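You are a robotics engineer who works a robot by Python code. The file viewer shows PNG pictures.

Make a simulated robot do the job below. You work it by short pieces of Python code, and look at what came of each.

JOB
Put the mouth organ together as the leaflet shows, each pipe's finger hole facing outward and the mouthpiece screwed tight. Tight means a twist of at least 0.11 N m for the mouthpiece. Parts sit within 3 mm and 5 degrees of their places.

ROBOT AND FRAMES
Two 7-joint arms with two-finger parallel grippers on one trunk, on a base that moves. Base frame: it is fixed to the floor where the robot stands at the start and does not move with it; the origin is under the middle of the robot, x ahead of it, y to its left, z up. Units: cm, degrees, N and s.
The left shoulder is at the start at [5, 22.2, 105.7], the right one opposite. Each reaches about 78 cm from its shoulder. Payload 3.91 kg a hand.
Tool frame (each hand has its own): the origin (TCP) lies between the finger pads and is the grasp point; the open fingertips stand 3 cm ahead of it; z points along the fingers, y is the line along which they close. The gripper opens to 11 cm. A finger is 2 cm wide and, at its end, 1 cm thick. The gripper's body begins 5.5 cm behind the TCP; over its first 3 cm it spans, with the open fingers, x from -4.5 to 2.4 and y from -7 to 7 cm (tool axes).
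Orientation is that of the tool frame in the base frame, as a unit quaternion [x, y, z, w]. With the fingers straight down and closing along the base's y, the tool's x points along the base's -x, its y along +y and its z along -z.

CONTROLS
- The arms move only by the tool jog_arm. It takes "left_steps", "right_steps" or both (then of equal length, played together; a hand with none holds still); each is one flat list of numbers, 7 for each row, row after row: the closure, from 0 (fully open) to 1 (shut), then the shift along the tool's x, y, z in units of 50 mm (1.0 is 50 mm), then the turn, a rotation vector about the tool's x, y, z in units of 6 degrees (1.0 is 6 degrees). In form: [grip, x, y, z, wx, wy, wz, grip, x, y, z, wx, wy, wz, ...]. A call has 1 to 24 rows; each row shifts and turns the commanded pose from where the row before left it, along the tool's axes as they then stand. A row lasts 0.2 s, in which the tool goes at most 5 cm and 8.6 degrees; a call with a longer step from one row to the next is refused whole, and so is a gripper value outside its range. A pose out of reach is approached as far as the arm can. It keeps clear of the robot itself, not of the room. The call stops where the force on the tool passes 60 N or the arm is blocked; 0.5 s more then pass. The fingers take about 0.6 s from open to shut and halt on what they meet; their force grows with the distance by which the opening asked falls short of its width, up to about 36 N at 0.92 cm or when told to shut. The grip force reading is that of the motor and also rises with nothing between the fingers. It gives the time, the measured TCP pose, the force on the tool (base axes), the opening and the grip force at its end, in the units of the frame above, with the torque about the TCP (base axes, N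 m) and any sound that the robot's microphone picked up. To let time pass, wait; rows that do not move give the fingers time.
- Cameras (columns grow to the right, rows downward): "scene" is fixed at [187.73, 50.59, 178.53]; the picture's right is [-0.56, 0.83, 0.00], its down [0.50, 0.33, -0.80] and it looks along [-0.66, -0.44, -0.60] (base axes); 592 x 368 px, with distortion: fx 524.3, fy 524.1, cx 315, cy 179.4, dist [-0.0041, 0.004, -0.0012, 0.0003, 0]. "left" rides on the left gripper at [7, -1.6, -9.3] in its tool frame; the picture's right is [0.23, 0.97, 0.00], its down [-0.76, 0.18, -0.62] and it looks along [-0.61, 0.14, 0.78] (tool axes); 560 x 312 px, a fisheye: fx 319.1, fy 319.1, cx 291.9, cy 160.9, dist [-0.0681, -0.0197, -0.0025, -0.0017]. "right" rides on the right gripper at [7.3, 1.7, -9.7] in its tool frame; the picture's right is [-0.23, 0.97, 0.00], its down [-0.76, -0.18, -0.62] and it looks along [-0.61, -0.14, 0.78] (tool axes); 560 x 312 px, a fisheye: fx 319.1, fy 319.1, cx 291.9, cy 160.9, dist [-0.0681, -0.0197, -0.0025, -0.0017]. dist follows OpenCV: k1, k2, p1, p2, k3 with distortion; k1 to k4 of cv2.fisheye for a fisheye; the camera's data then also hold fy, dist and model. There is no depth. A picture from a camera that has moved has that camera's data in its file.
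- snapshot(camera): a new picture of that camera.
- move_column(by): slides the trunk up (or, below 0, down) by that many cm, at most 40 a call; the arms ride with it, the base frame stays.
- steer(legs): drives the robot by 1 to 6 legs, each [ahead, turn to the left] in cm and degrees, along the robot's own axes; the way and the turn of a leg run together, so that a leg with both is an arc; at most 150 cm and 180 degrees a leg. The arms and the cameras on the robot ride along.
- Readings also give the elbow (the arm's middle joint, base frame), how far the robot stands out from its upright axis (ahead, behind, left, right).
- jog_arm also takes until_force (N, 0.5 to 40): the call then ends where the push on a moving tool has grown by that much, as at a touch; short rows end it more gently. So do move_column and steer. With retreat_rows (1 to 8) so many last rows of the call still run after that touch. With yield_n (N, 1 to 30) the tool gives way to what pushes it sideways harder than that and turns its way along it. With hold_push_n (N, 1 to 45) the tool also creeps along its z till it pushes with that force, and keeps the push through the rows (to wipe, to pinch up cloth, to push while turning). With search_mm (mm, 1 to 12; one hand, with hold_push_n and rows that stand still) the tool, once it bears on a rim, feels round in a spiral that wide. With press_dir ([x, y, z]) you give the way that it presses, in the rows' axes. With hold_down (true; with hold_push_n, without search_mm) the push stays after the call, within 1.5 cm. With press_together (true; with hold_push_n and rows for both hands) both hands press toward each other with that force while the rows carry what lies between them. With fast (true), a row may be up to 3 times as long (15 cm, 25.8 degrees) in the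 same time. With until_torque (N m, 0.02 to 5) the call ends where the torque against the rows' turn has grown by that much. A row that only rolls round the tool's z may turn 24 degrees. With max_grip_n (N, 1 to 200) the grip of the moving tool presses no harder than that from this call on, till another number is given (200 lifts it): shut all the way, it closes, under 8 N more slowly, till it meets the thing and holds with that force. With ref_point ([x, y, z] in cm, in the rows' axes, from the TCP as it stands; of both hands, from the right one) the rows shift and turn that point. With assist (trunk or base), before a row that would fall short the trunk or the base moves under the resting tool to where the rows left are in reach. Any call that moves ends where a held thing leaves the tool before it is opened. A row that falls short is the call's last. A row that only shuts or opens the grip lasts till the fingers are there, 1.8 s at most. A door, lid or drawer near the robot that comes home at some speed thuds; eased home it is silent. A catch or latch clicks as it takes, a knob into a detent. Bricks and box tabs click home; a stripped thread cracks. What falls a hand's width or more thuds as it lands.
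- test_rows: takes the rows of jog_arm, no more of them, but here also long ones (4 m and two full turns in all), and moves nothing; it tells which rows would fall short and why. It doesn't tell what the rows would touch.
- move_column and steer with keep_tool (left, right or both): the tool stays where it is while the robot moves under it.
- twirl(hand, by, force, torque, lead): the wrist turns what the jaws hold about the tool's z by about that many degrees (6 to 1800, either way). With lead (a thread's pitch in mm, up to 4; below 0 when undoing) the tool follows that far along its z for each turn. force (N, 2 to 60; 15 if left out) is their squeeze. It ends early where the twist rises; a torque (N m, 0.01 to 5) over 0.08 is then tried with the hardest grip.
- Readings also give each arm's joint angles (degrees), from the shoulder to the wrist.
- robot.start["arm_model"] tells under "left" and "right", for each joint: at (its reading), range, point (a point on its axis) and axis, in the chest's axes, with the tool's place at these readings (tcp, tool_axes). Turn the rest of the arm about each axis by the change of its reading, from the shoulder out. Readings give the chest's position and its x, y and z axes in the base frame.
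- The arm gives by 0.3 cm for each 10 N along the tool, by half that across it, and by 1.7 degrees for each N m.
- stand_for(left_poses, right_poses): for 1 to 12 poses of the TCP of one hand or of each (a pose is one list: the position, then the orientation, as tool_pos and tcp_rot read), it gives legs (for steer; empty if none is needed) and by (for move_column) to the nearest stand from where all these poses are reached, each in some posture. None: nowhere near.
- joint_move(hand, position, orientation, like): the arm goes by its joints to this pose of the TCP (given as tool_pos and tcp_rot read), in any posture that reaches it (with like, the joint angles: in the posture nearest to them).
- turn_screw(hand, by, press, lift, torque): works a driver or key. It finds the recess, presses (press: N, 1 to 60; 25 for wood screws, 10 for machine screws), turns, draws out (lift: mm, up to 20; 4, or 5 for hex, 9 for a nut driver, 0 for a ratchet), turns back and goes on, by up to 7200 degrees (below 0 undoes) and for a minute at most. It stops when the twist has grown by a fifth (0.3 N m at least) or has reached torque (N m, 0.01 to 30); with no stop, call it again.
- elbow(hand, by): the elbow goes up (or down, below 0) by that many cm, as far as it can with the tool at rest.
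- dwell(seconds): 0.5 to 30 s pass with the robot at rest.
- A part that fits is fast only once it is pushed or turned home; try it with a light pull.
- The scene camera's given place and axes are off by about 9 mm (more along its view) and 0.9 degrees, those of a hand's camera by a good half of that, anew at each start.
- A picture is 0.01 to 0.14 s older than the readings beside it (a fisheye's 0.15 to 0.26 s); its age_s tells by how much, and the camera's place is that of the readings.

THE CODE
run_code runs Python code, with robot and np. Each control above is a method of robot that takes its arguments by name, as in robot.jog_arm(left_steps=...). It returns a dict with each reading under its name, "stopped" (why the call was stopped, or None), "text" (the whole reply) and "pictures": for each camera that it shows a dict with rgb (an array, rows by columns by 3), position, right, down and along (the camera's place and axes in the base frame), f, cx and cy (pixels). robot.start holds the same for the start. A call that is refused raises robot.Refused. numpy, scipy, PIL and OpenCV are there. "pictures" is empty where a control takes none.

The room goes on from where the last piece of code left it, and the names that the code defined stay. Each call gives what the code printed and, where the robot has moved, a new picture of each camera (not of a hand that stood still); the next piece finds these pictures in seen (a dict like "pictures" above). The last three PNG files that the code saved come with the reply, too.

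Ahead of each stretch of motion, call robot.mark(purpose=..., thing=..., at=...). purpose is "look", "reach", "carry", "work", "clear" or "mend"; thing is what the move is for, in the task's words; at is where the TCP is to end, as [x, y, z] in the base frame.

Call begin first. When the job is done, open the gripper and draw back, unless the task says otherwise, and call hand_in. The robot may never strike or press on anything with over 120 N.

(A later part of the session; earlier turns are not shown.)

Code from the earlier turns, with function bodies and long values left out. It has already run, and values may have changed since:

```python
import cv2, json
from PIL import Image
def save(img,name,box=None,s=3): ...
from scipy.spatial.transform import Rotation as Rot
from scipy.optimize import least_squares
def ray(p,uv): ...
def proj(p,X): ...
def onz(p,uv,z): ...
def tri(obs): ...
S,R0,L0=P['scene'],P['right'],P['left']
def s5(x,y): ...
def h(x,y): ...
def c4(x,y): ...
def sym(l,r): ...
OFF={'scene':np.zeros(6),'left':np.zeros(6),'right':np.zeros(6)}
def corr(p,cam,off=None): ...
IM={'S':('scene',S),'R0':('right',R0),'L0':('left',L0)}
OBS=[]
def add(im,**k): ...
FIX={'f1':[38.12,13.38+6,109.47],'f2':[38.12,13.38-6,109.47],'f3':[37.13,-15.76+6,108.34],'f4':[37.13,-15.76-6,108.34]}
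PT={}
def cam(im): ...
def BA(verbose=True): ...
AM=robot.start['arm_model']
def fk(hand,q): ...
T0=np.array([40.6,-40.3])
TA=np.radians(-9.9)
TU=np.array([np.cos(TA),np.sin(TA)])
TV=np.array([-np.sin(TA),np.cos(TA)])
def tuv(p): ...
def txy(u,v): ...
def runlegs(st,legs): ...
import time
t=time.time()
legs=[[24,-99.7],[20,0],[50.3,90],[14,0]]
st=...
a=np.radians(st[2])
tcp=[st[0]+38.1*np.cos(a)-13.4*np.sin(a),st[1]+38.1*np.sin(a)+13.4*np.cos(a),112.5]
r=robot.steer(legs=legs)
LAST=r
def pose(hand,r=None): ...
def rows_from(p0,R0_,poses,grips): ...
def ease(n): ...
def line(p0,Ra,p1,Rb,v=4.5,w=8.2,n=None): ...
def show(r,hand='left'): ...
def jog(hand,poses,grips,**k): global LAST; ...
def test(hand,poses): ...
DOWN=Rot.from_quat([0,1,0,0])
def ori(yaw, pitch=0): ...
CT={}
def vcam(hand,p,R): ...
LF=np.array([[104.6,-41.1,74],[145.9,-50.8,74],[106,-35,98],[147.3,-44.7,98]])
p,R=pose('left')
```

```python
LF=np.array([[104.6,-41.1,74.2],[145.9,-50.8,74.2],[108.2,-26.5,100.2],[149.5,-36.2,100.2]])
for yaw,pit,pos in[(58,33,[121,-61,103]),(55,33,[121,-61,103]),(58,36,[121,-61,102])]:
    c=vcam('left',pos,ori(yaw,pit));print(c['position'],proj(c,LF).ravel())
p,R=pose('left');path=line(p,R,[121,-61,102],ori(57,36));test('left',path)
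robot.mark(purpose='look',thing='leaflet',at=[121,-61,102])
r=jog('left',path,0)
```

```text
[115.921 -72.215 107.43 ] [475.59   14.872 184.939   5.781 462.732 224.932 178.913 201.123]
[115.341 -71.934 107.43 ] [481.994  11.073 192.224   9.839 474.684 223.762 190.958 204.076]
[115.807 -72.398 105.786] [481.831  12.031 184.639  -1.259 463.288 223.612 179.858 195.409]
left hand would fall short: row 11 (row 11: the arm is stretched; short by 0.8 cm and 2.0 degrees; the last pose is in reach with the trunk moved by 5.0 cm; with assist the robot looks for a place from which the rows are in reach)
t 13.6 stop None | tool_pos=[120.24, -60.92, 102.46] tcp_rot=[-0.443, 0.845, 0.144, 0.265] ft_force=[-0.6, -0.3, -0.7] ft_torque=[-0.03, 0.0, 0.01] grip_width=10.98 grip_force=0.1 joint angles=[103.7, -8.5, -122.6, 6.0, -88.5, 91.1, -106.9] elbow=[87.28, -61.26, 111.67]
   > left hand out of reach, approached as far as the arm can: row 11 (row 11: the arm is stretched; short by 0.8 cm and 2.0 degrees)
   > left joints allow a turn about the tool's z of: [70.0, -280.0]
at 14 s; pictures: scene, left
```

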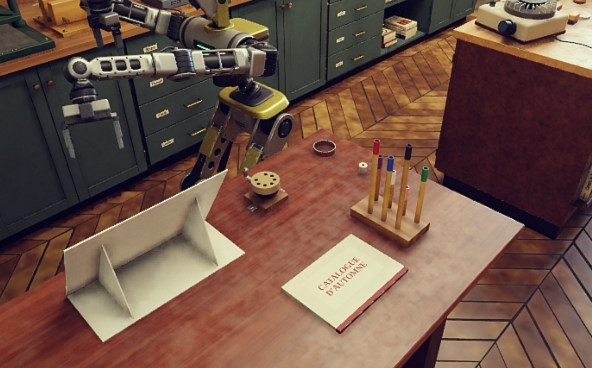

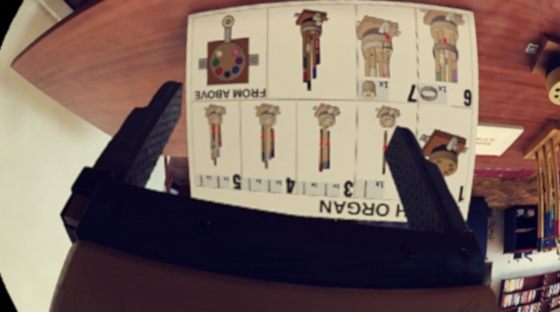

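```python
def snap(c,n=8):
    acc=[]
    for i in range(n):
        r=robot.snapshot(camera=c);p=r['pictures'][c];acc.append(p['rgb'].astype(np.float32))
    q=dict(p);q['f32']=np.mean(acc,0);q['rgb']=q['f32'].round().astype(np.uint8);q['sd']=np.std(acc,0).mean();return q
L2=snap('left',12);IM['L2']=('left',L2);print(L2['sd']);IM['S2']=('scene',snap('scene',8));ST2=LAST
def rect(p,O,ex,ey,W,H,s):
    xs,ys=np.meshgrid((np.arange(int(W*s))+.5)/s,(np.arange(int(H*s))+.5)/s)
    X=np.array(O)+xs[...,None]*ex+ys[...,None]*ey
    uv=proj(p,X.reshape(-1,3)).reshape(*xs.shape,2).astype(np.float32)
    return cv2.remap(p.get('f32',p['rgb'].astype(np.float32)),uv[...,0],uv[...,1],cv2.INTER_LANCZOS4)
def u8(a): return np.clip(a,0,255).astype(np.uint8)
ex=(LF[3]-LF[2]);ex/=np.linalg.norm(ex);ey=LF[0]-LF[2];ey/=np.linalg.norm(ey)
c=cam('L2');f=c['f32'];c['f32']=f+1.2*(f-cv2.GaussianBlur(f,(0,0),1.0))
a=rect(c,LF[2]-ex-ey,ex,ey,44,32,36);wb=np.median(a[300:900,300:1300].reshape(-1,3),0);a=a/wb*235
Image.fromarray(u8(a)).save('a.png')
save(u8(a),'b.png',(800,600,1584,1152),2)
save(u8(a),'c.png',(350,130,1584,640),1.3)
```

```text
3.5634422
at 14 s; pictures: a.png, b.png, c.png
```

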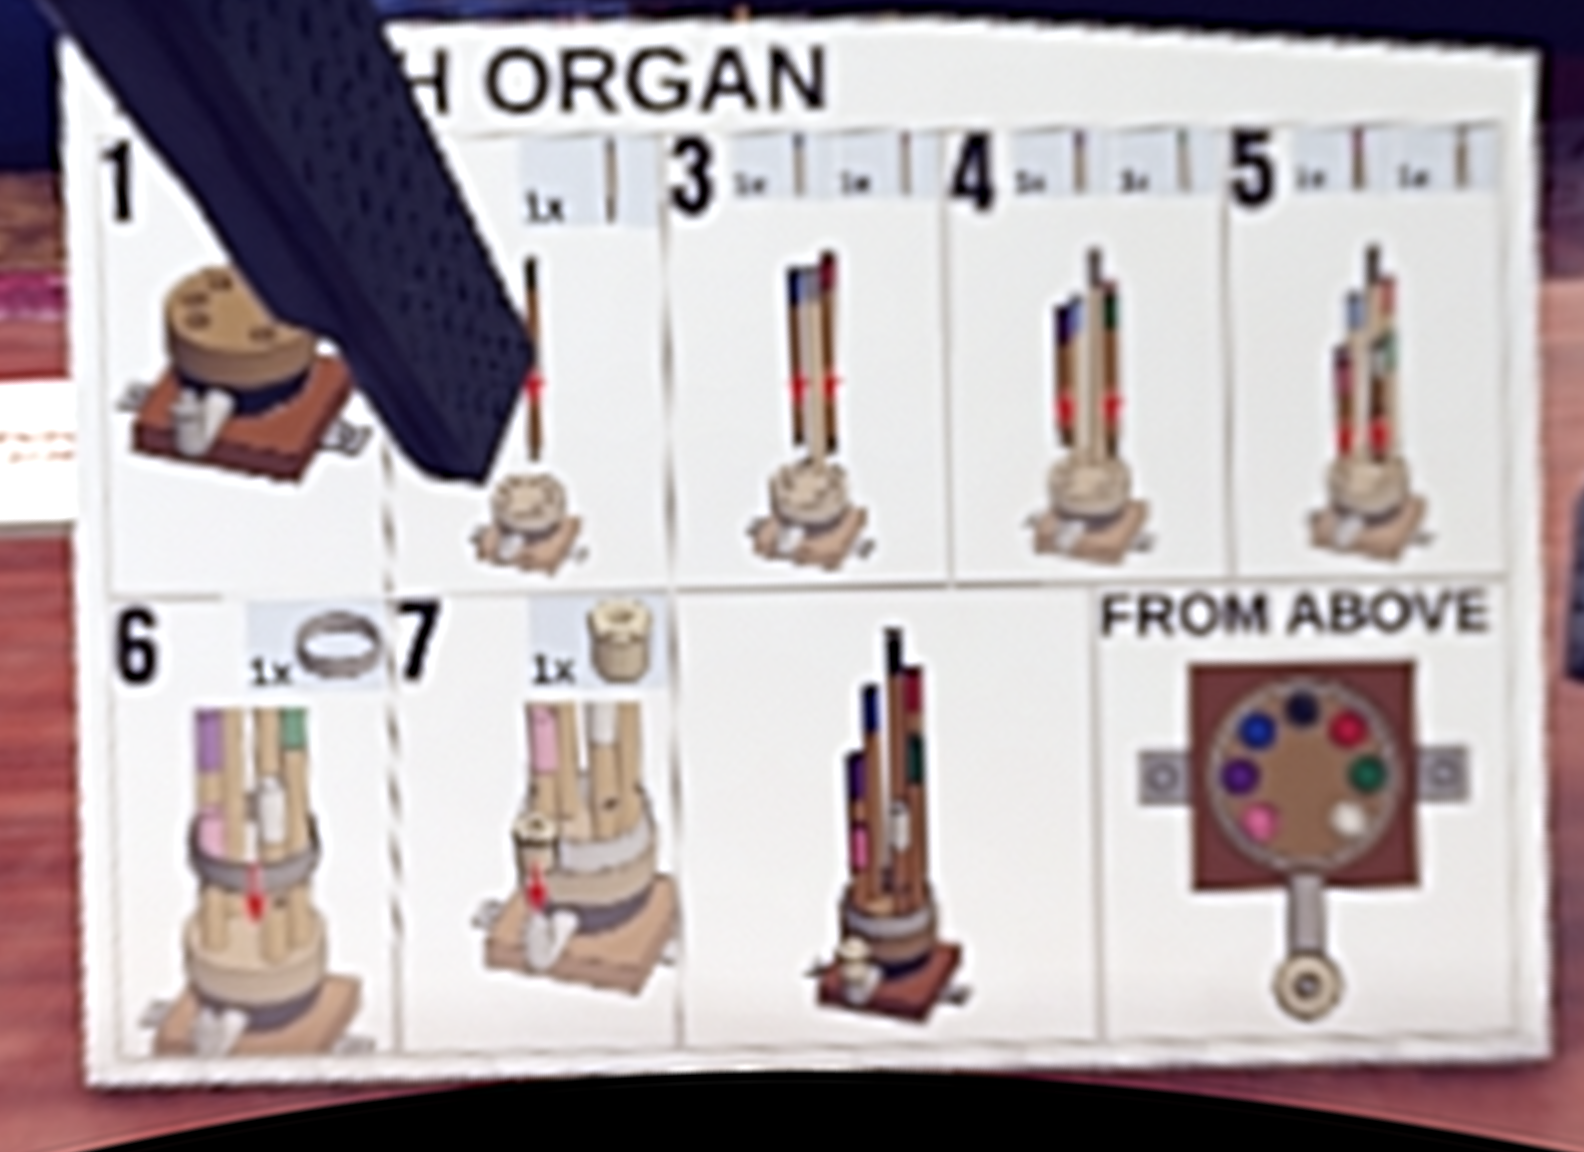

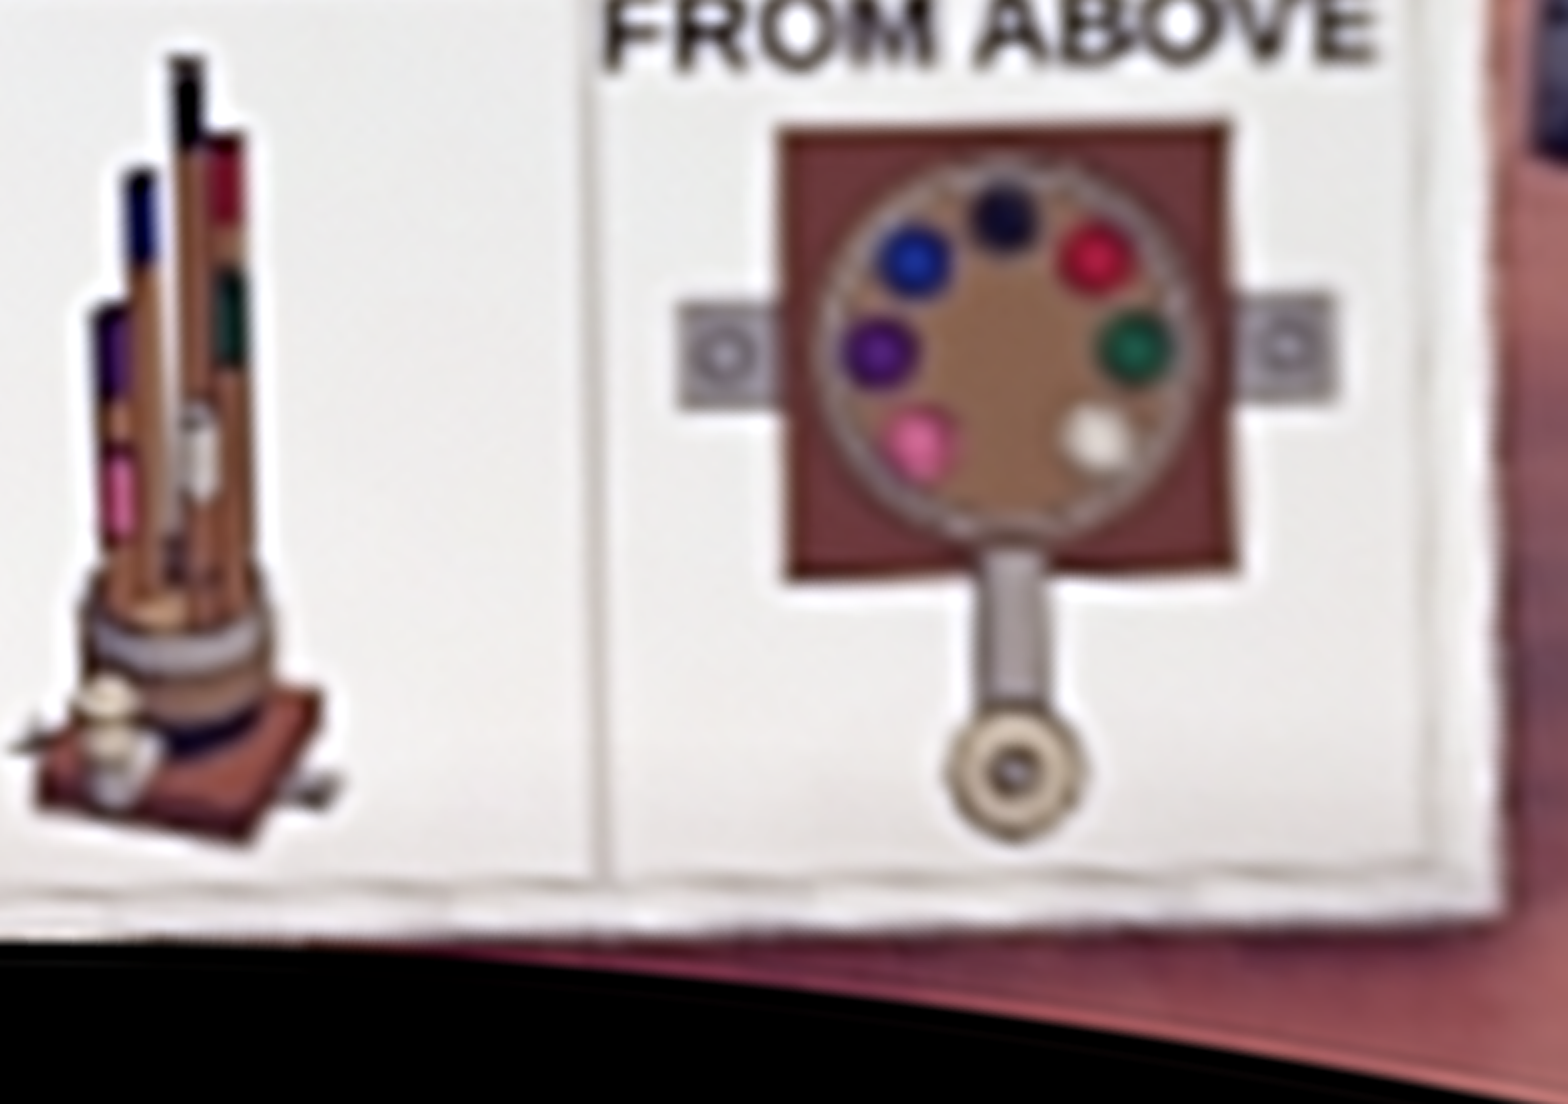

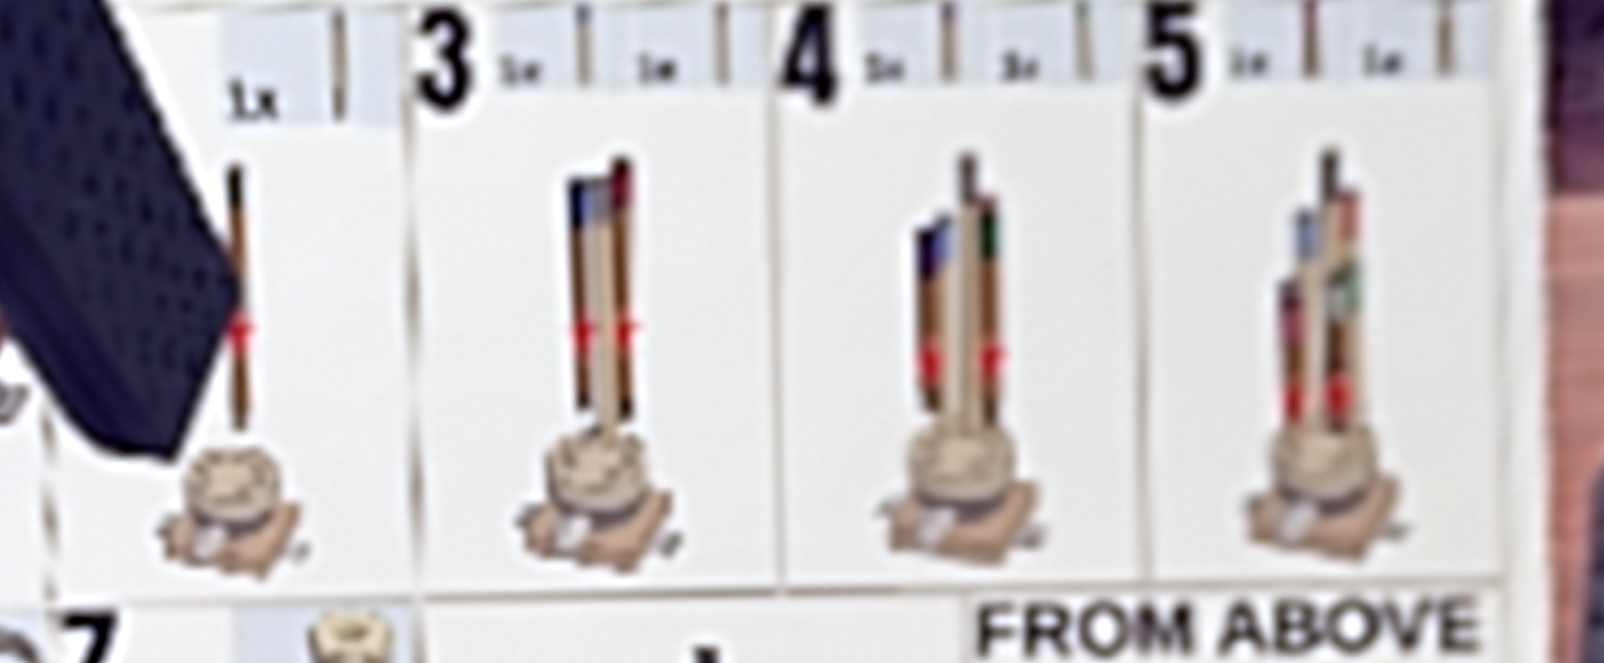

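```python
def zoom(p,box,s,name,pts=None,gain=1,sharp=0,gamma=1):
    f=p.get('f32',p['rgb'].astype(np.float32))
    if sharp: f=f+sharp*(f-cv2.GaussianBlur(f,(0,0),1.0))
    a=cv2.resize(f[box[1]:box[3],box[0]:box[2]],None,fx=s,fy=s,interpolation=cv2.INTER_CUBIC)
    a=u8(255*(np.clip(a*gain,0,255)/255)**gamma).copy()
    st=10 if s>=5 else 20
    for x in range(-(-box[0]//st)*st,box[2],st):
        X=int((x-box[0]+.5)*s);cv2.line(a,(X,0),(X,8),(0,255,255),1);cv2.putText(a,str(x),(X-12,20),0,.4,(0,255,255),1)
    for y in range(-(-box[1]//st)*st,box[3],st):
        Y=int((y-box[1]+.5)*s);cv2.line(a,(0,Y),(8,Y),(0,255,255),1);cv2.putText(a,str(y),(10,Y+4),0,.4,(0,255,255),1)
    if pts is not None:
        for q in np.array(pts).reshape(-1,2):
            cv2.circle(a,(int((q[0]-box[0]+.5)*s),int((q[1]-box[1]+.5)*s)),1,(0,255,0),-1)
    if name: Image.fromarray(a).save(name)
    return a
def zp(box,s): return lambda x,y:((x+.5)/s-.5+box[0],(y+.5)/s-.5+box[1])
S2=IM['S2'][1]
zoom(S2,(235,158,300,218),16,'a.png');zoom(S2,(340,130,440,250),9,'b.png');zoom(IM['L1'][1],(440,0,530,70),13,'c.png')
print(robot.test_rows(left_steps=[0,0,0,-1,0,0,0]).keys())
```

```text
dict_keys(['stopped', 'text', 'left hand would fall short', 'pictures'])
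at 14 s; pictures: scene, a.png, b.png, c.png
```

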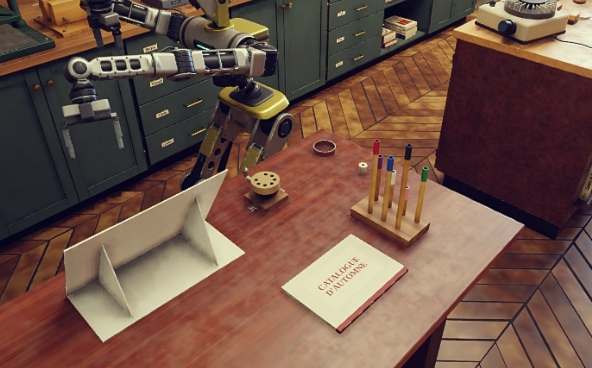

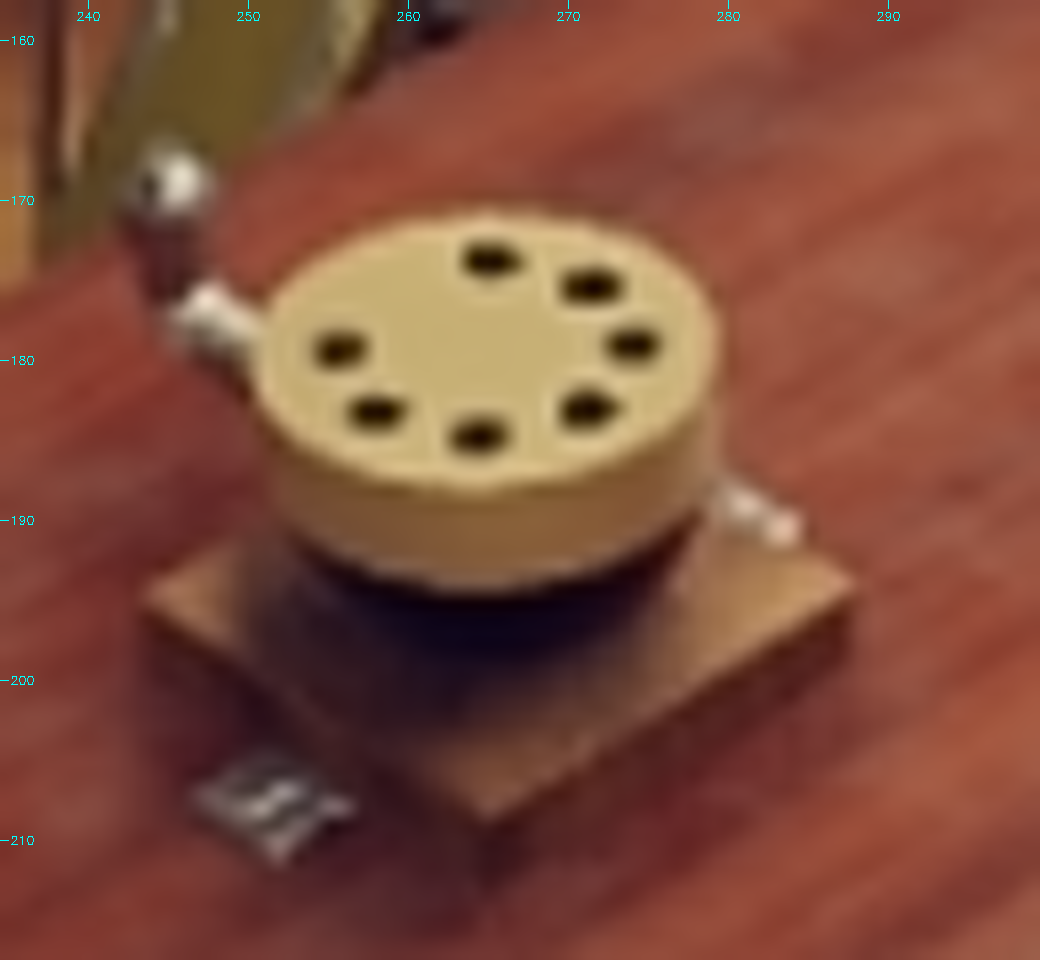

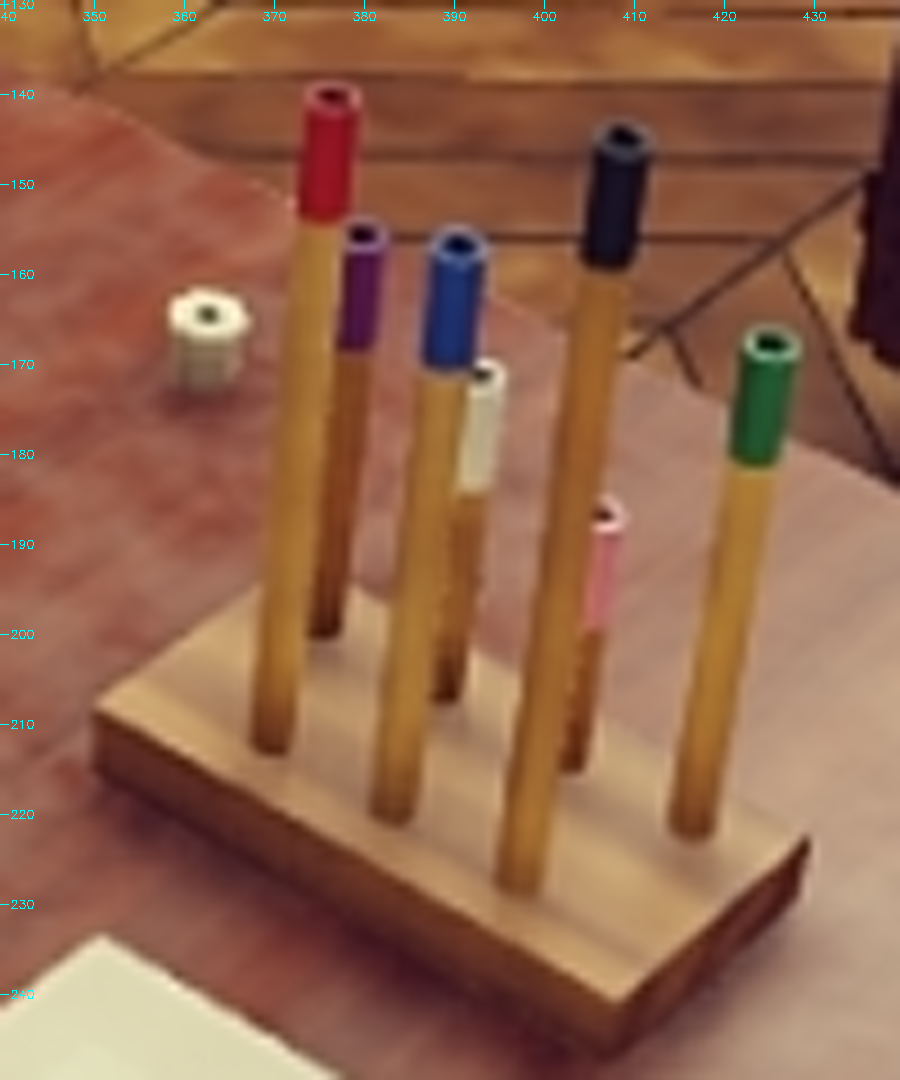

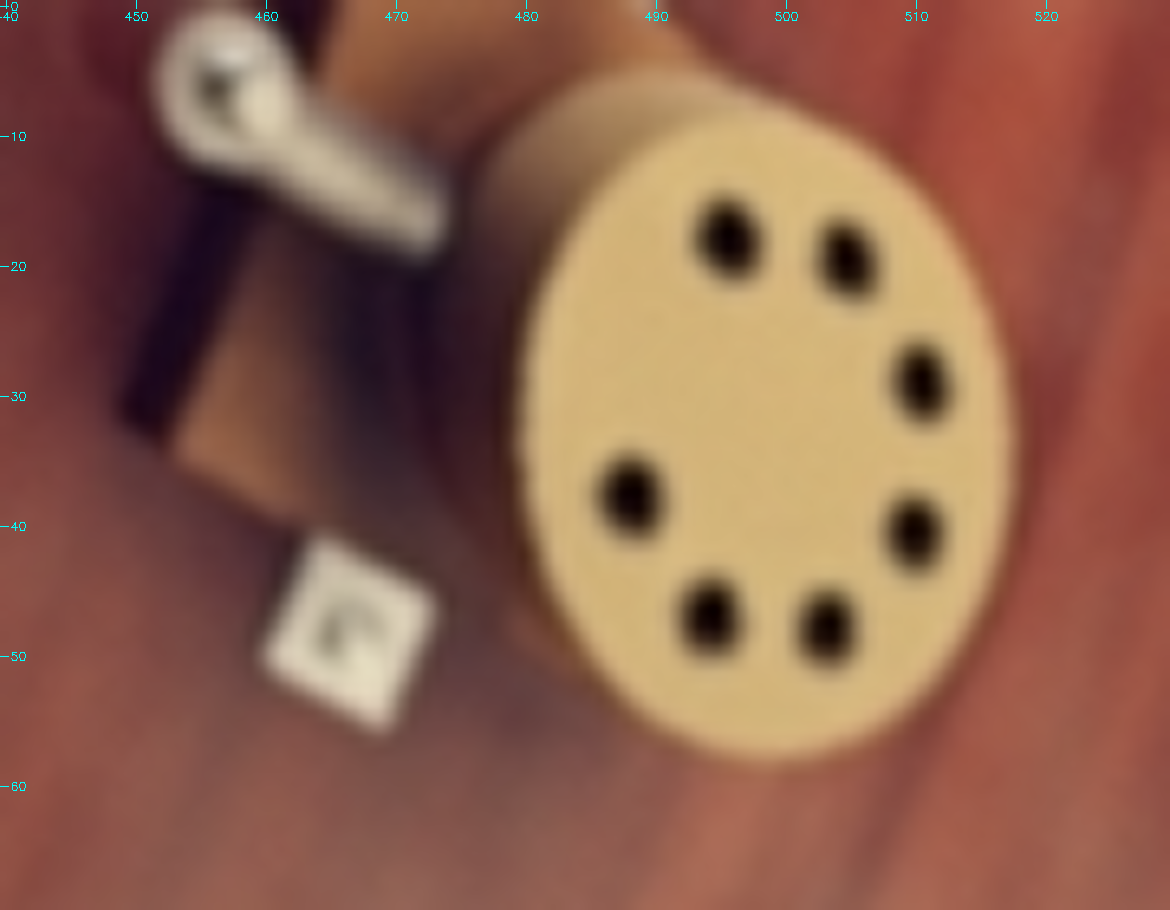

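```python
z=zp((235,158),16)
add('S',h_pink=z(491,260),h_purple=z(592,286),h_blue=z(634,345),h_black=z(588,409),h_red=z(479,436),h_green=z(377,412),h_white=z(340,350),tab=z(273,803),neck=z(172,178),b1=z(143,598))
z=zp((440,0),13)
add('L1',h_pink=z(728,239),h_purple=z(847,260),h_blue=z(921,382),h_black=z(915,534),h_red=z(827,628),h_green=z(710,617),h_white=z(631,497),tab=z(349,635),neck=z(240,95),b1=z(166,450),lf2=(530,215.2),lf0=(414,98.5),lf4=(481,129.5),bk1=(519,157),bk2=(548.5,171.5))
z=zp((340,130),9)
add('S',mouth=z(208,314),rk1=z(92,710),rk3=z(808,835),rk2=z(615,1000),lf2=(227.6,169.4),lf4=(245,252.6))
OBS[:]=[o for o in OBS if o[1] not in('bk1','bk2')]
BA()
Sc=cam('S')
tops=dict(red=z(332,96),purple=z(363,234),blue=z(458,243),white=z(482,374),black=z(623,137),pink=z(603,513),green=z(771,343))
bots=dict(red=z(272,743),purple=z(322,627),blue=z(393,814),white=z(442,692),black=z(520,886),pink=z(566,760),green=z(692,829))
PIPE={}
for n in tops:
    b=onz(Sc,bots[n],77.0);s=least_squares(lambda t:proj(Sc,[b[0],b[1],t[0]])-tops[n],[95]);PIPE[n]=np.array([b[0],b[1],s.x[0]]);print(n,PIPE[n],tuv(b),s.fun)
    add('S',**{'t_'+n:tops[n]})
zoom(L0,(150,135,280,215),10,'a.png',sharp=1);zoom(R0,(375,140,455,215),10,'b.png');zoom(L2,(480,20,560,220),6,'c.png',gain=1.4)
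```

```text
rms 0.19166007377632632 []
scene [ 0.22  -0.032  0.414  0.173  0.859 -0.063] [0.456 0.452 0.426 0.156 0.159 0.2  ]
left [-0.016  0.048 -1.551  0.383  0.111  0.213] [0.225 0.245 0.196 0.264 0.194 0.185]
right [-0.243  0.23  -0.459 -0.295 -0.151 -0.092] [0.24  0.259 0.243 0.283 0.225 0.192]
b1 [ 90.99 -37.7   75.66] [0.28 0.27 0.27]
c1 [ 40.33 -40.68  73.45] [0.3  0.27 0.29]
c2 [53.81 39.66 73.66] [0.3  0.18 0.26]
h_black [ 87.43 -29.25  81.62] [0.27 0.27 0.24]
h_blue [ 85.34 -29.75  81.61] [0.27 0.27 0.24]
h_green [ 89.71 -32.51  81.63] [0.27 0.27 0.24]
h_pink [ 84.7  -33.67  81.67] [0.27 0.26 0.25]
h_purple [ 84.23 -31.55  81.63] [0.27 0.26 0.24]
h_red [ 89.22 -30.44  81.63] [0.27 0.27 0.24]
h_white [ 88.57 -34.3   81.65] [0.27 0.27 0.25]
lf2 [108.09 -26.58 100.19] [0.3  0.34 0.24]
lf4 [109.32 -22.37  73.91] [0.31 0.31 0.28]
mouth [ 56.91 -13.98  76.69] [0.27 0.21 0.22]
neck [ 85.48 -41.    81.2 ] [0.26 0.25 0.26]
ring [ 53.11 -31.59  75.61] [0.28 0.23 0.26]
rk0 [68.19 -4.24 76.98] [0.37 0.22 0.38]
rk1 [79.19 -5.96 76.63] [0.32 0.25 0.24]
rk3 [71.78 16.51 76.65] [0.31 0.2  0.23]
tab [ 93.07 -32.98  74.05] [0.28 0.27 0.26]
red [ 77.766  -0.051 102.364] [29.692 46.039] [0.171 0.016]
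purple [71.404 -1.539 93.236] [23.681 43.479] [-0.122 -0.012]
blue [78.73   4.929 99.481] [29.786 51.111] [0.18  0.021]
white [72.25   3.452 90.202] [23.656 48.542] [-0.116 -0.014]
black [ 79.598   9.916 105.5  ] [29.783 56.173] [0.19  0.027]
pink [73.134  8.455 87.306] [23.667 53.622] [-0.139 -0.02 ]
green [73.998 13.362 96.369] [23.675 58.605] [0.266 0.045]
at 14 s; pictures: a.png, b.png, c.png
```

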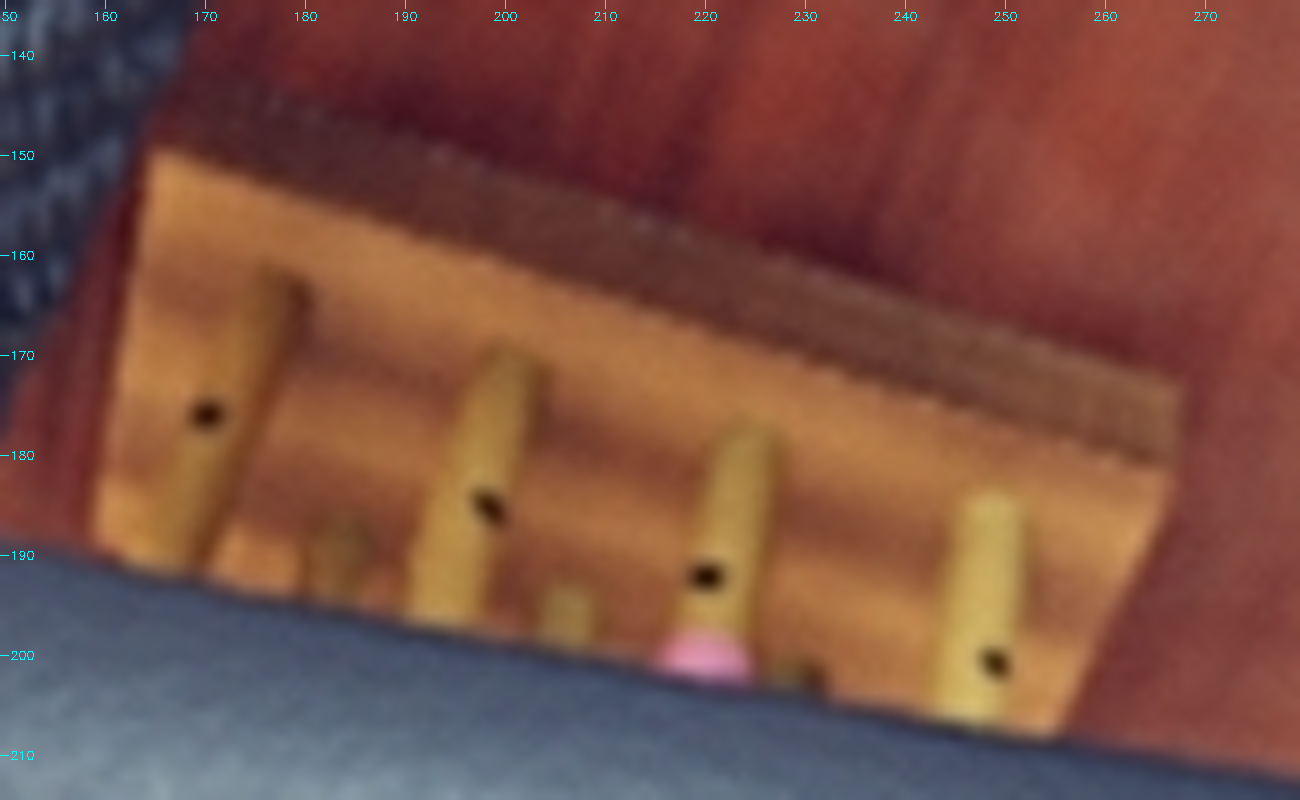

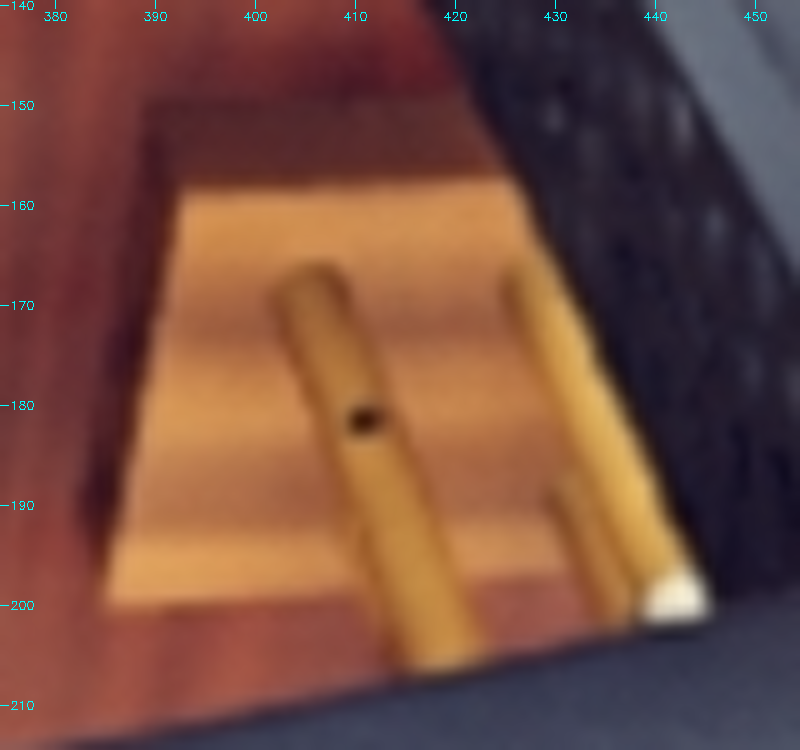

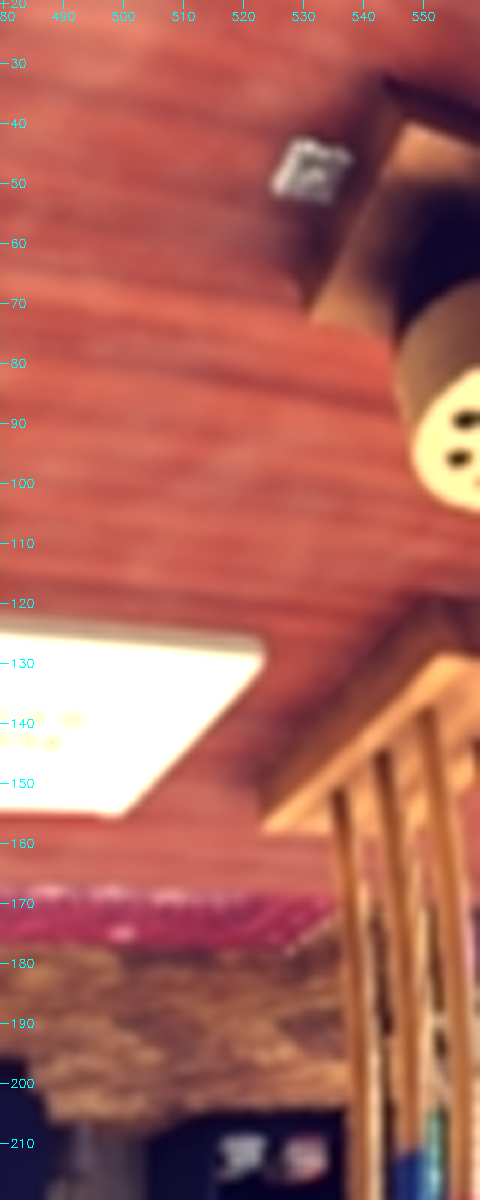

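```python
for c in OFF: OFF[c]=np.r_[OFF[c][:6],0,0,0]
def corr(p,cam,off=None):
    o=OFF[cam] if off is None else off
    R=np.array([p['right'],p['down'],p['along']])
    U,_,Vt=np.linalg.svd(R);R=U@Vt
    R2=Rot.from_rotvec(np.radians(o[3:6])).as_matrix().T@R
    q=dict(p);q['position']=np.array(p['position'])+o[:3]@R
    q['right'],q['down'],q['along']=R2
    if len(o)>6: q['f']=p['f']*(1+o[6]/100);q['fy']=p['fy']*(1+o[6]/100);q['cx']=p['cx']+o[7];q['cy']=p['cy']+o[8]
    return q
IOFF={}
def cam(im):
    c=corr(IM[im][1],IM[im][0])
    return corr(c,None,IOFF[im]) if im in IOFF else c
def BA(verbose=True):
    names=sorted({o[1] for o in OBS if o[1] not in FIX and sum(p[1]==o[1] for p in OBS)>1})
    for n in names: PT[n]=tri([(cam(o[0]),o[2]) for o in OBS if o[1]==n])[0]
    obs=[o for o in OBS if o[1] in names or o[1] in FIX]
    cs=['scene','left','right'];ims=sorted({o[0] for o in obs});him=[i for i in ims if IM[i][0]!='scene']
    obs=[o for im in ims for o in obs if o[0]==im];N=27+6*len(him)
    def f(x):
        off={c:x[9*i:9*i+9] for i,c in enumerate(cs)}
        pts=dict(FIX);pts.update({n:x[N+3*i:N+3+3*i] for i,n in enumerate(names)})
        r=[]
        for im in ims:
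            c=corr(IM[im][1],IM[im][0],off[IM[im][0]])
            if im in him: j=27+6*him.index(im);c=corr(c,None,x[j:j+6])
            oo=[o for o in obs if o[0]==im]
            sg=np.array([1.5 if o[1] in FIX else .3 if o[1][:2] in('h_','t_','g_','mo') else .7 for o in oo])[:,None]
            r.append(((proj(c,[pts[o[1]] for o in oo])-np.array([o[2] for o in oo]))/sg).ravel())
        r.append(off['scene']/[.5,.5,.9,.55,.55,.55,1.5,2,2]);sg=[.3]*6+[1.5,2,2];r.append(off['left']/sg);r.append(off['right']/sg)
        r.append(x[27:N]/np.tile([.05]*3+[.08]*3,len(him)))
        return np.concatenate(r)
    x0=np.concatenate([OFF[c] for c in cs]+[np.zeros(6*len(him))]+[PT[n] for n in names])
    s=least_squares(f,x0,loss='soft_l1',f_scale=2)
    for i,c in enumerate(cs): OFF[c]=s.x[9*i:9*i+9].copy()
    for i,im in enumerate(him): IOFF[im]=s.x[27+6*i:33+6*i].copy()
    C=np.sqrt(np.diag(np.linalg.inv(s.jac.T@s.jac)))
    for i,n in enumerate(names): PT[n]=s.x[N+3*i:N+3+3*i].copy()
    res=s.fun[:2*len(obs)].reshape(-1,2)
    print('rms(sig)',np.sqrt((res**2).mean()),[(o[0],o[1],r.round(1)) for o,r in zip(obs,res) if np.abs(r).max()>2])
    for i,c in enumerate(cs): print(c,OFF[c].round(2),C[9*i:9*i+9].round(2))
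    if verbose:
        for i,n in enumerate(names):
            if verbose is True or n.startswith(verbose): print(n,PT[n].round(2),C[N+3*i:N+3+3*i].round(2))
z=zp((480,20),6)
add('L2',tab=z(310,169),h_green=z(459,459),h_white=z(467,420),b1=z(408,124),rk2=z(262,830),rk1=z(440,657),lf0=(473.3,12.3))
BA(('h_','neck','ring','mouth','rk','tab'))
def ik(hand,p,R,q0,wq=0.002):
    m=AM[hand];lo,hi=np.array(m['range']).T;Rm=R.as_matrix()
    def f(q):
        t,Rq,_=fk(hand,q);return np.r_[t-p,np.degrees(Rot.from_matrix(Rm.T@Rq).as_rotvec())*.5,(q-q0)*wq]
    s=least_squares(f,np.clip(q0,lo+.1,hi-.1),bounds=(lo,hi),max_nfev=40);return s.x,np.linalg.norm(s.fun[:6])
def grasp(G,head,th,z0=2.3):   # G: point on pipe axis, head in table frame
    R=ori(head-9.9,th);return np.array(G)-R.apply([0,0,z0]),R
def virt(poses,u,v,hd,cz):
    Rs=Rot.from_euler('z',hd-9.9,degrees=True);ps=np.r_[txy(u,v),cz]
    Rc=Rot.from_euler('z',LAST['robot x, y, heading'][2],degrees=True);pc=np.array(LAST['chest position'])
    return [(pc+Rc.apply(Rs.inv().apply(p-ps)),Rc*Rs.inv()*R) for p,R in poses]
def seq(way):
    out=[]
    for a,b in zip(way[:-1],way[1:]):
        n=max(1,int(np.ceil(abs(b[1]-a[1])/80)))
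        for s in np.arange(1,n+1)/n: out.append(grasp(a[0]+(b[0]-a[0])*s,a[1]+(b[1]-a[1])*s,a[2]+(b[2]-a[2])*s))
    return out
PL=dict(black=(160,70,0),red=(292,157,0),blue=(67,22,25),green=(275,109,30),purple=(83,67,35),white=(265,67,35),pink=(82,105,45))
for stand in[(-23.5,10,-50,122)]:
  for n,(hr,hc,th) in PL.items():
    Gr=PIPE[n]-[0,0,2.3];Gc=PT['h_'+n]+[0,0,Gr[2]-77]
    way=[(np.r_[txy(30,-30),116],13,30),(np.r_[txy(35,18),108],80,10),(Gr,hr,th),(Gr+[0,0,9],hr,th),(Gc+[0,0,4],hc,th),(Gc,hc,th)]
    s=seq(way);print(n,len(s),end=': ');test('left',virt(s,*stand))
```

```text
rms(sig) 1.8118671752722852 [('L1', 'h_green', array([2.1, 0.7])), ('L2', 'tab', array([-0.9,  5.1])), ('L2', 'h_green', array([ 0.2, -3. ])), ('L2', 'h_white', array([16.1, -1.1])), ('L2', 'b1', array([-1.6,  4.3])), ('L2', 'rk1', array([-2.1,  0.9]))]
scene [ 0.36 -0.27  0.22  0.11  0.91 -0.34  0.99 -1.58  0.56] [0.49 0.49 0.85 0.25 0.27 0.22 0.62 2.11 1.88]
left [ 0.23 -0.23 -0.93  0.35 -0.36  0.44 -1.58 -3.81  0.17] [0.25 0.25 0.38 0.3  0.31 0.16 0.47 1.34 1.39]
right [ 0.15  0.04 -0.14  0.06 -0.12  0.16 -1.08  1.53  0.93] [0.25 0.26 0.3  0.26 0.27 0.2  0.57 1.64 1.6 ]
h_black [ 86.97 -28.41  81.95] [0.2  0.19 0.26]
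h_blue [ 84.86 -28.9   81.95] [0.21 0.19 0.26]
h_green [ 89.27 -31.69  82.03] [0.19 0.18 0.27]
h_pink [ 84.24 -32.84  81.92] [0.21 0.19 0.27]
h_purple [ 83.74 -30.71  81.93] [0.21 0.19 0.27]
h_red [ 88.78 -29.62  81.92] [0.2  0.19 0.26]
h_white [ 88.22 -33.42  81.84] [0.2  0.19 0.27]
mouth [ 56.2  -13.62  76.71] [0.22 0.19 0.24]
neck [ 85.08 -40.23  81.31] [0.22 0.23 0.35]
ring [ 52.3  -31.19  75.58] [0.27 0.27 0.34]
rk0 [67.57 -3.96 76.89] [0.41 0.21 0.46]
rk1 [78.11 -5.84 76.57] [0.3  0.23 0.28]
rk2 [81.25 14.72 76.6 ] [0.36 0.25 0.34]
rk3 [71.05 16.75 76.89] [0.3  0.2  0.29]
tab [ 92.53 -32.31  74.04] [0.24 0.25 0.35]
black 6: every row is in reach
red 8: every row is in reach
blue 5: every row is in reach
green 9: left hand would fall short: row 7 (row 7: joint 6 at its end (1 is at the shoulder); short by 1.9 cm and 6.0 degrees; another posture of the arm reaches the last pose; with assist the robot looks for a place from which the rows are in reach)
purple 5: every row is in reach
white 9: every row is in reach
pink 5: every row is in reach
at 14 s; pictures: scene
```

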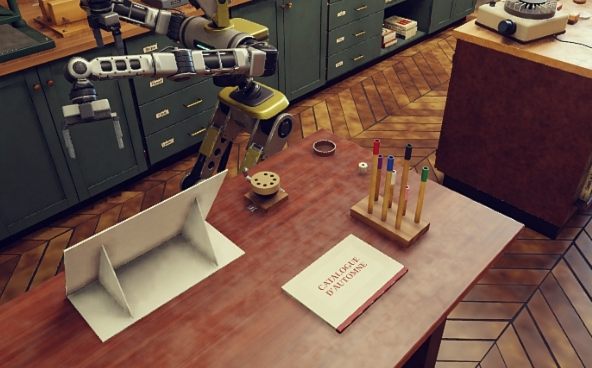

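```python
OBS[:]=[o for o in OBS if not(o[0]=='L2' and o[1].startswith('h_'))]
add('L2',h_red=z(459,459),h_green=z(467,420))
BA(('h_b','neck','ring','mouth','rk','tab','c'))
def P3(u,v,zz): return np.r_[txy(u,v),zz]
def campose(hand,C,head,th):
    R=ori(head-9.9,th);return np.array(C)-R.apply(CT[hand]['position']),R
stand=(-23.5,10,-50,122)
pre=seq([(P3(30,-30,116),13,30),(P3(30,0,112),80,0),(P3(20,30,104),150,-45)])
for C,hd,th in[(P3(5,51,100),180,-80),(P3(5,51,103),180,-75),(P3(7,51,104),190,-70)]:
    q=campose('left',C,hd,th);print(tuv(q[0]),q[0][2],proj(vcam('left',*q),[[*PIPE[n][:2],82] for n in('purple','green','red','black')]).round().ravel());test('left',virt(pre+[q,grasp(PIPE['black']+[0,0,5],180,0)],*stand))
pre=seq([(P3(-12,-30,127),-50,0),(P3(0,-20,115),-90,-35)])
for C,hd,th in[(P3(20,-1,104),-140,-85),(P3(21,0,106),-142,-82)]:
    q=campose('right',C,hd,th);print(tuv(q[0]),q[0][2],proj(vcam('right',*q),[PT['h_black'],PT['h_black']+[0,0,10],PT['neck']]).round().ravel());test('right',virt(pre+[q],*stand))
zoom(IM['S2'][1],(50,0,320,200),5,'a.png',gamma=.7)
```

```text
rms(sig) 0.3257683945716279 []
scene [ 0.32 -0.07  0.18  0.09  0.8  -0.37  0.38 -1.35 -0.03] [0.48 0.47 0.85 0.24 0.27 0.21 0.6  2.04 1.86]
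left [ 0.15 -0.07 -1.02  0.18  0.12  0.32 -0.77 -0.73  0.42] [0.23 0.24 0.38 0.27 0.26 0.15 0.46 1.11 1.34]
right [ 0.11  0.1  -0.12 -0.13 -0.05  0.02 -0.78  1.12 -0.32] [0.24 0.27 0.29 0.27 0.26 0.19 0.56 1.58 1.55]
c1 [ 40.12 -40.5   73.2 ] [0.3  0.34 0.39]
c2 [53.63 39.84 73.91] [0.26 0.22 0.3 ]
h_black [ 87.42 -28.74  81.53] [0.18 0.18 0.26]
h_blue [ 85.32 -29.24  81.52] [0.18 0.18 0.26]
mouth [ 56.81 -13.67  76.58] [0.2  0.18 0.24]
neck [ 85.51 -40.53  80.99] [0.2  0.22 0.35]
ring [ 52.98 -31.33  75.42] [0.25 0.26 0.33]
rk0 [68.08 -3.93 76.91] [0.39 0.2  0.45]
rk1 [78.95 -5.69 76.62] [0.26 0.22 0.28]
rk2 [82.28 14.92 76.79] [0.33 0.25 0.34]
rk3 [71.64 16.78 76.72] [0.29 0.19 0.28]
tab [ 93.09 -32.47  73.87] [0.2  0.22 0.31]
[12.939 49.514] 91.40795609915367 [335. 151. 166. 121. 307. 103. 208.  85.]
left hand would fall short: row 2, 3, 4 (row 2: joint 4 at its end (1 is at the shoulder); short by 15.3 cm and 37.0 degrees; another posture of the arm reaches the last pose; with assist the robot looks for a place from which the rows are in reach)
[12.16  49.514] 93.74875574288386 [329. 147. 172. 119. 305.  99. 211.  81.]
left hand would fall short: row 2, 3, 4 (row 2: joint 4 at its end (1 is at the shoulder); short by 15.3 cm and 37.0 degrees; another posture of the arm reaches the last pose; with assist the robot looks for a place from which the rows are in reach)
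[13.488 50.635] 94.15996294146471 [359. 163. 205. 112. 343. 109. 250.  77.]
left hand would fall short: row 2, 3, 4 (row 2: joint 4 at its end (1 is at the shoulder); short by 15.3 cm and 37.0 degrees; another posture of the arm reaches the last pose; with assist the robot looks for a place from which the rows are in reach)
[25.764  6.023] 95.86330979416384 [328. 112. 312.  38. 419. 142.]
every row is in reach
[26.66   6.548] 97.40712704824621 [321. 117. 304.  46. 413. 147.]
every row is in reach
at 14 s; pictures: scene, a.png
```

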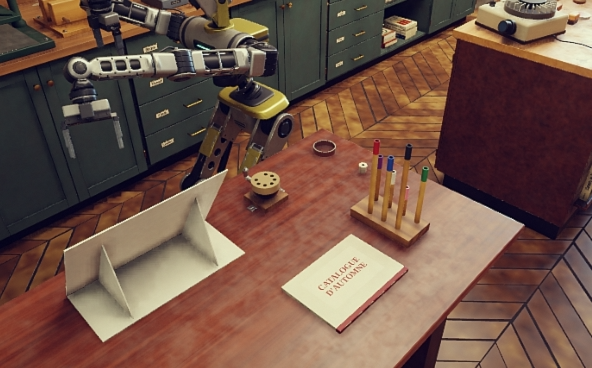

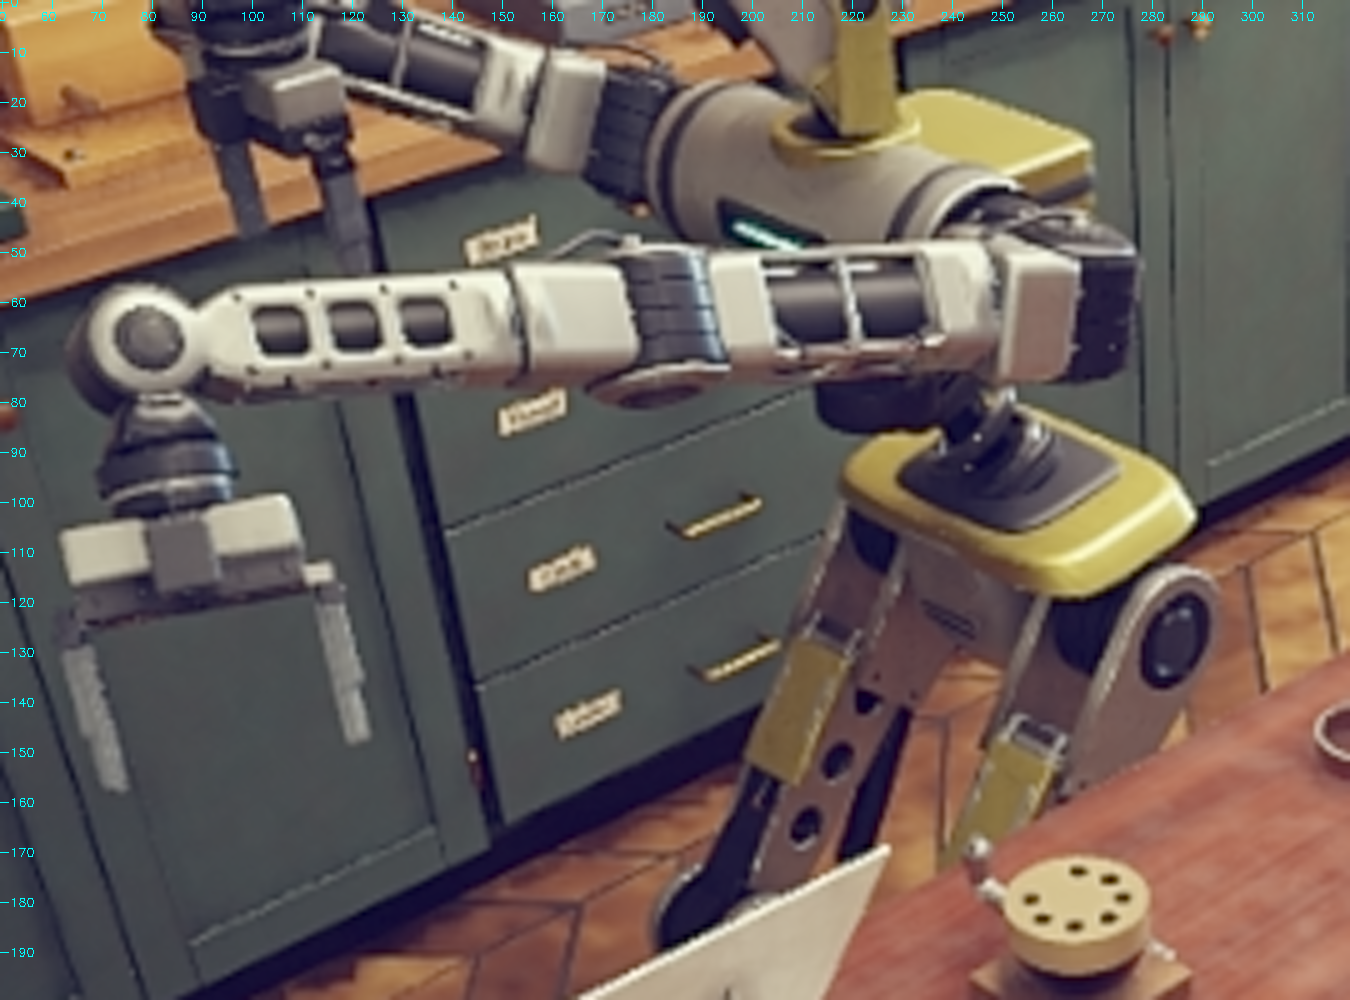

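```python
def wpose(W,head,th):
    R=ori(head-9.9,th);return np.array(W)+R.apply([0,0,19]),R
for C,hd,th in[(P3(5,51,100),180,-80),(P3(6,51,104),180,-72),(P3(8,51,106),180,-62)]:
    q=campose('left',C,hd,th);W=q[0]-q[1].apply([0,0,19]);print(tuv(W),W[2],tuv(q[0]),q[0][2],proj(vcam('left',*q),[[*PIPE[n][:2],82] for n in('purple','green','red','black')]).round().ravel())
    pre=[wpose(P3(28,-8,130),60,10),wpose(P3(27,22,130),110,-10),wpose(P3(15,45,122),160,-35)]
    test('left',virt(pre+[q,grasp(PIPE['black']+[-10,0,5],180,-30),grasp(PIPE['black']+[0,0,-3],180,0)],*stand))
legs=[[-13,0],[-45,-92.5],[-15,0]]
st=np.array(LAST['robot x, y, heading']);print(tuv(st))
for l in legs:
    st=runlegs(st,[l]);print(tuv(st),st[2]+9.9,st)
```

```text
[-5.773 49.514] 94.70727147482535 [12.939 49.514] 91.40795609915367 [335. 151. 166. 121. 307. 103. 208.  85.]
left hand would fall short: row 3, 4, 5, 6 (row 3: joint 2 at its end (1 is at the shoulder); short by 8.4 cm and 20.0 degrees; another posture of the arm reaches the last pose; with assist the robot looks for a place from which the rows are in reach)
[-5.405 49.514] 100.25805484037464 [12.666 49.514] 94.38673194725064 [329. 146. 173. 118. 305.  96. 212.  79.]
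left hand would fall short: row 3, 4, 5, 6 (row 3: joint 2 at its end (1 is at the shoulder); short by 8.4 cm and 20.0 degrees; another posture of the arm reaches the last pose; with assist the robot looks for a place from which the rows are in reach)
[-3.881 49.514] 104.29527414834975 [12.895 49.514] 95.37531445541782 [332. 123. 178.  96. 311.  71. 217.  53.]
left hand would fall short: row 3, 4, 5, 6 (row 3: joint 2 at its end (1 is at the shoulder); short by 8.4 cm and 20.0 degrees; another posture of the arm reaches the last pose; with assist the robot looks for a place from which the rows are in reach)
[ 16.856 -30.273]
[  3.867 -30.817] 2.4000000000000004 [ 39.111 -71.323  -7.5  ]
[-25.174  -2.919] -90.1 [  15.299  -38.848 -100.   ]
[-25.147  12.081] -90.1 [  17.904  -24.076 -100.   ]
at 14 s; pictures: scene
```

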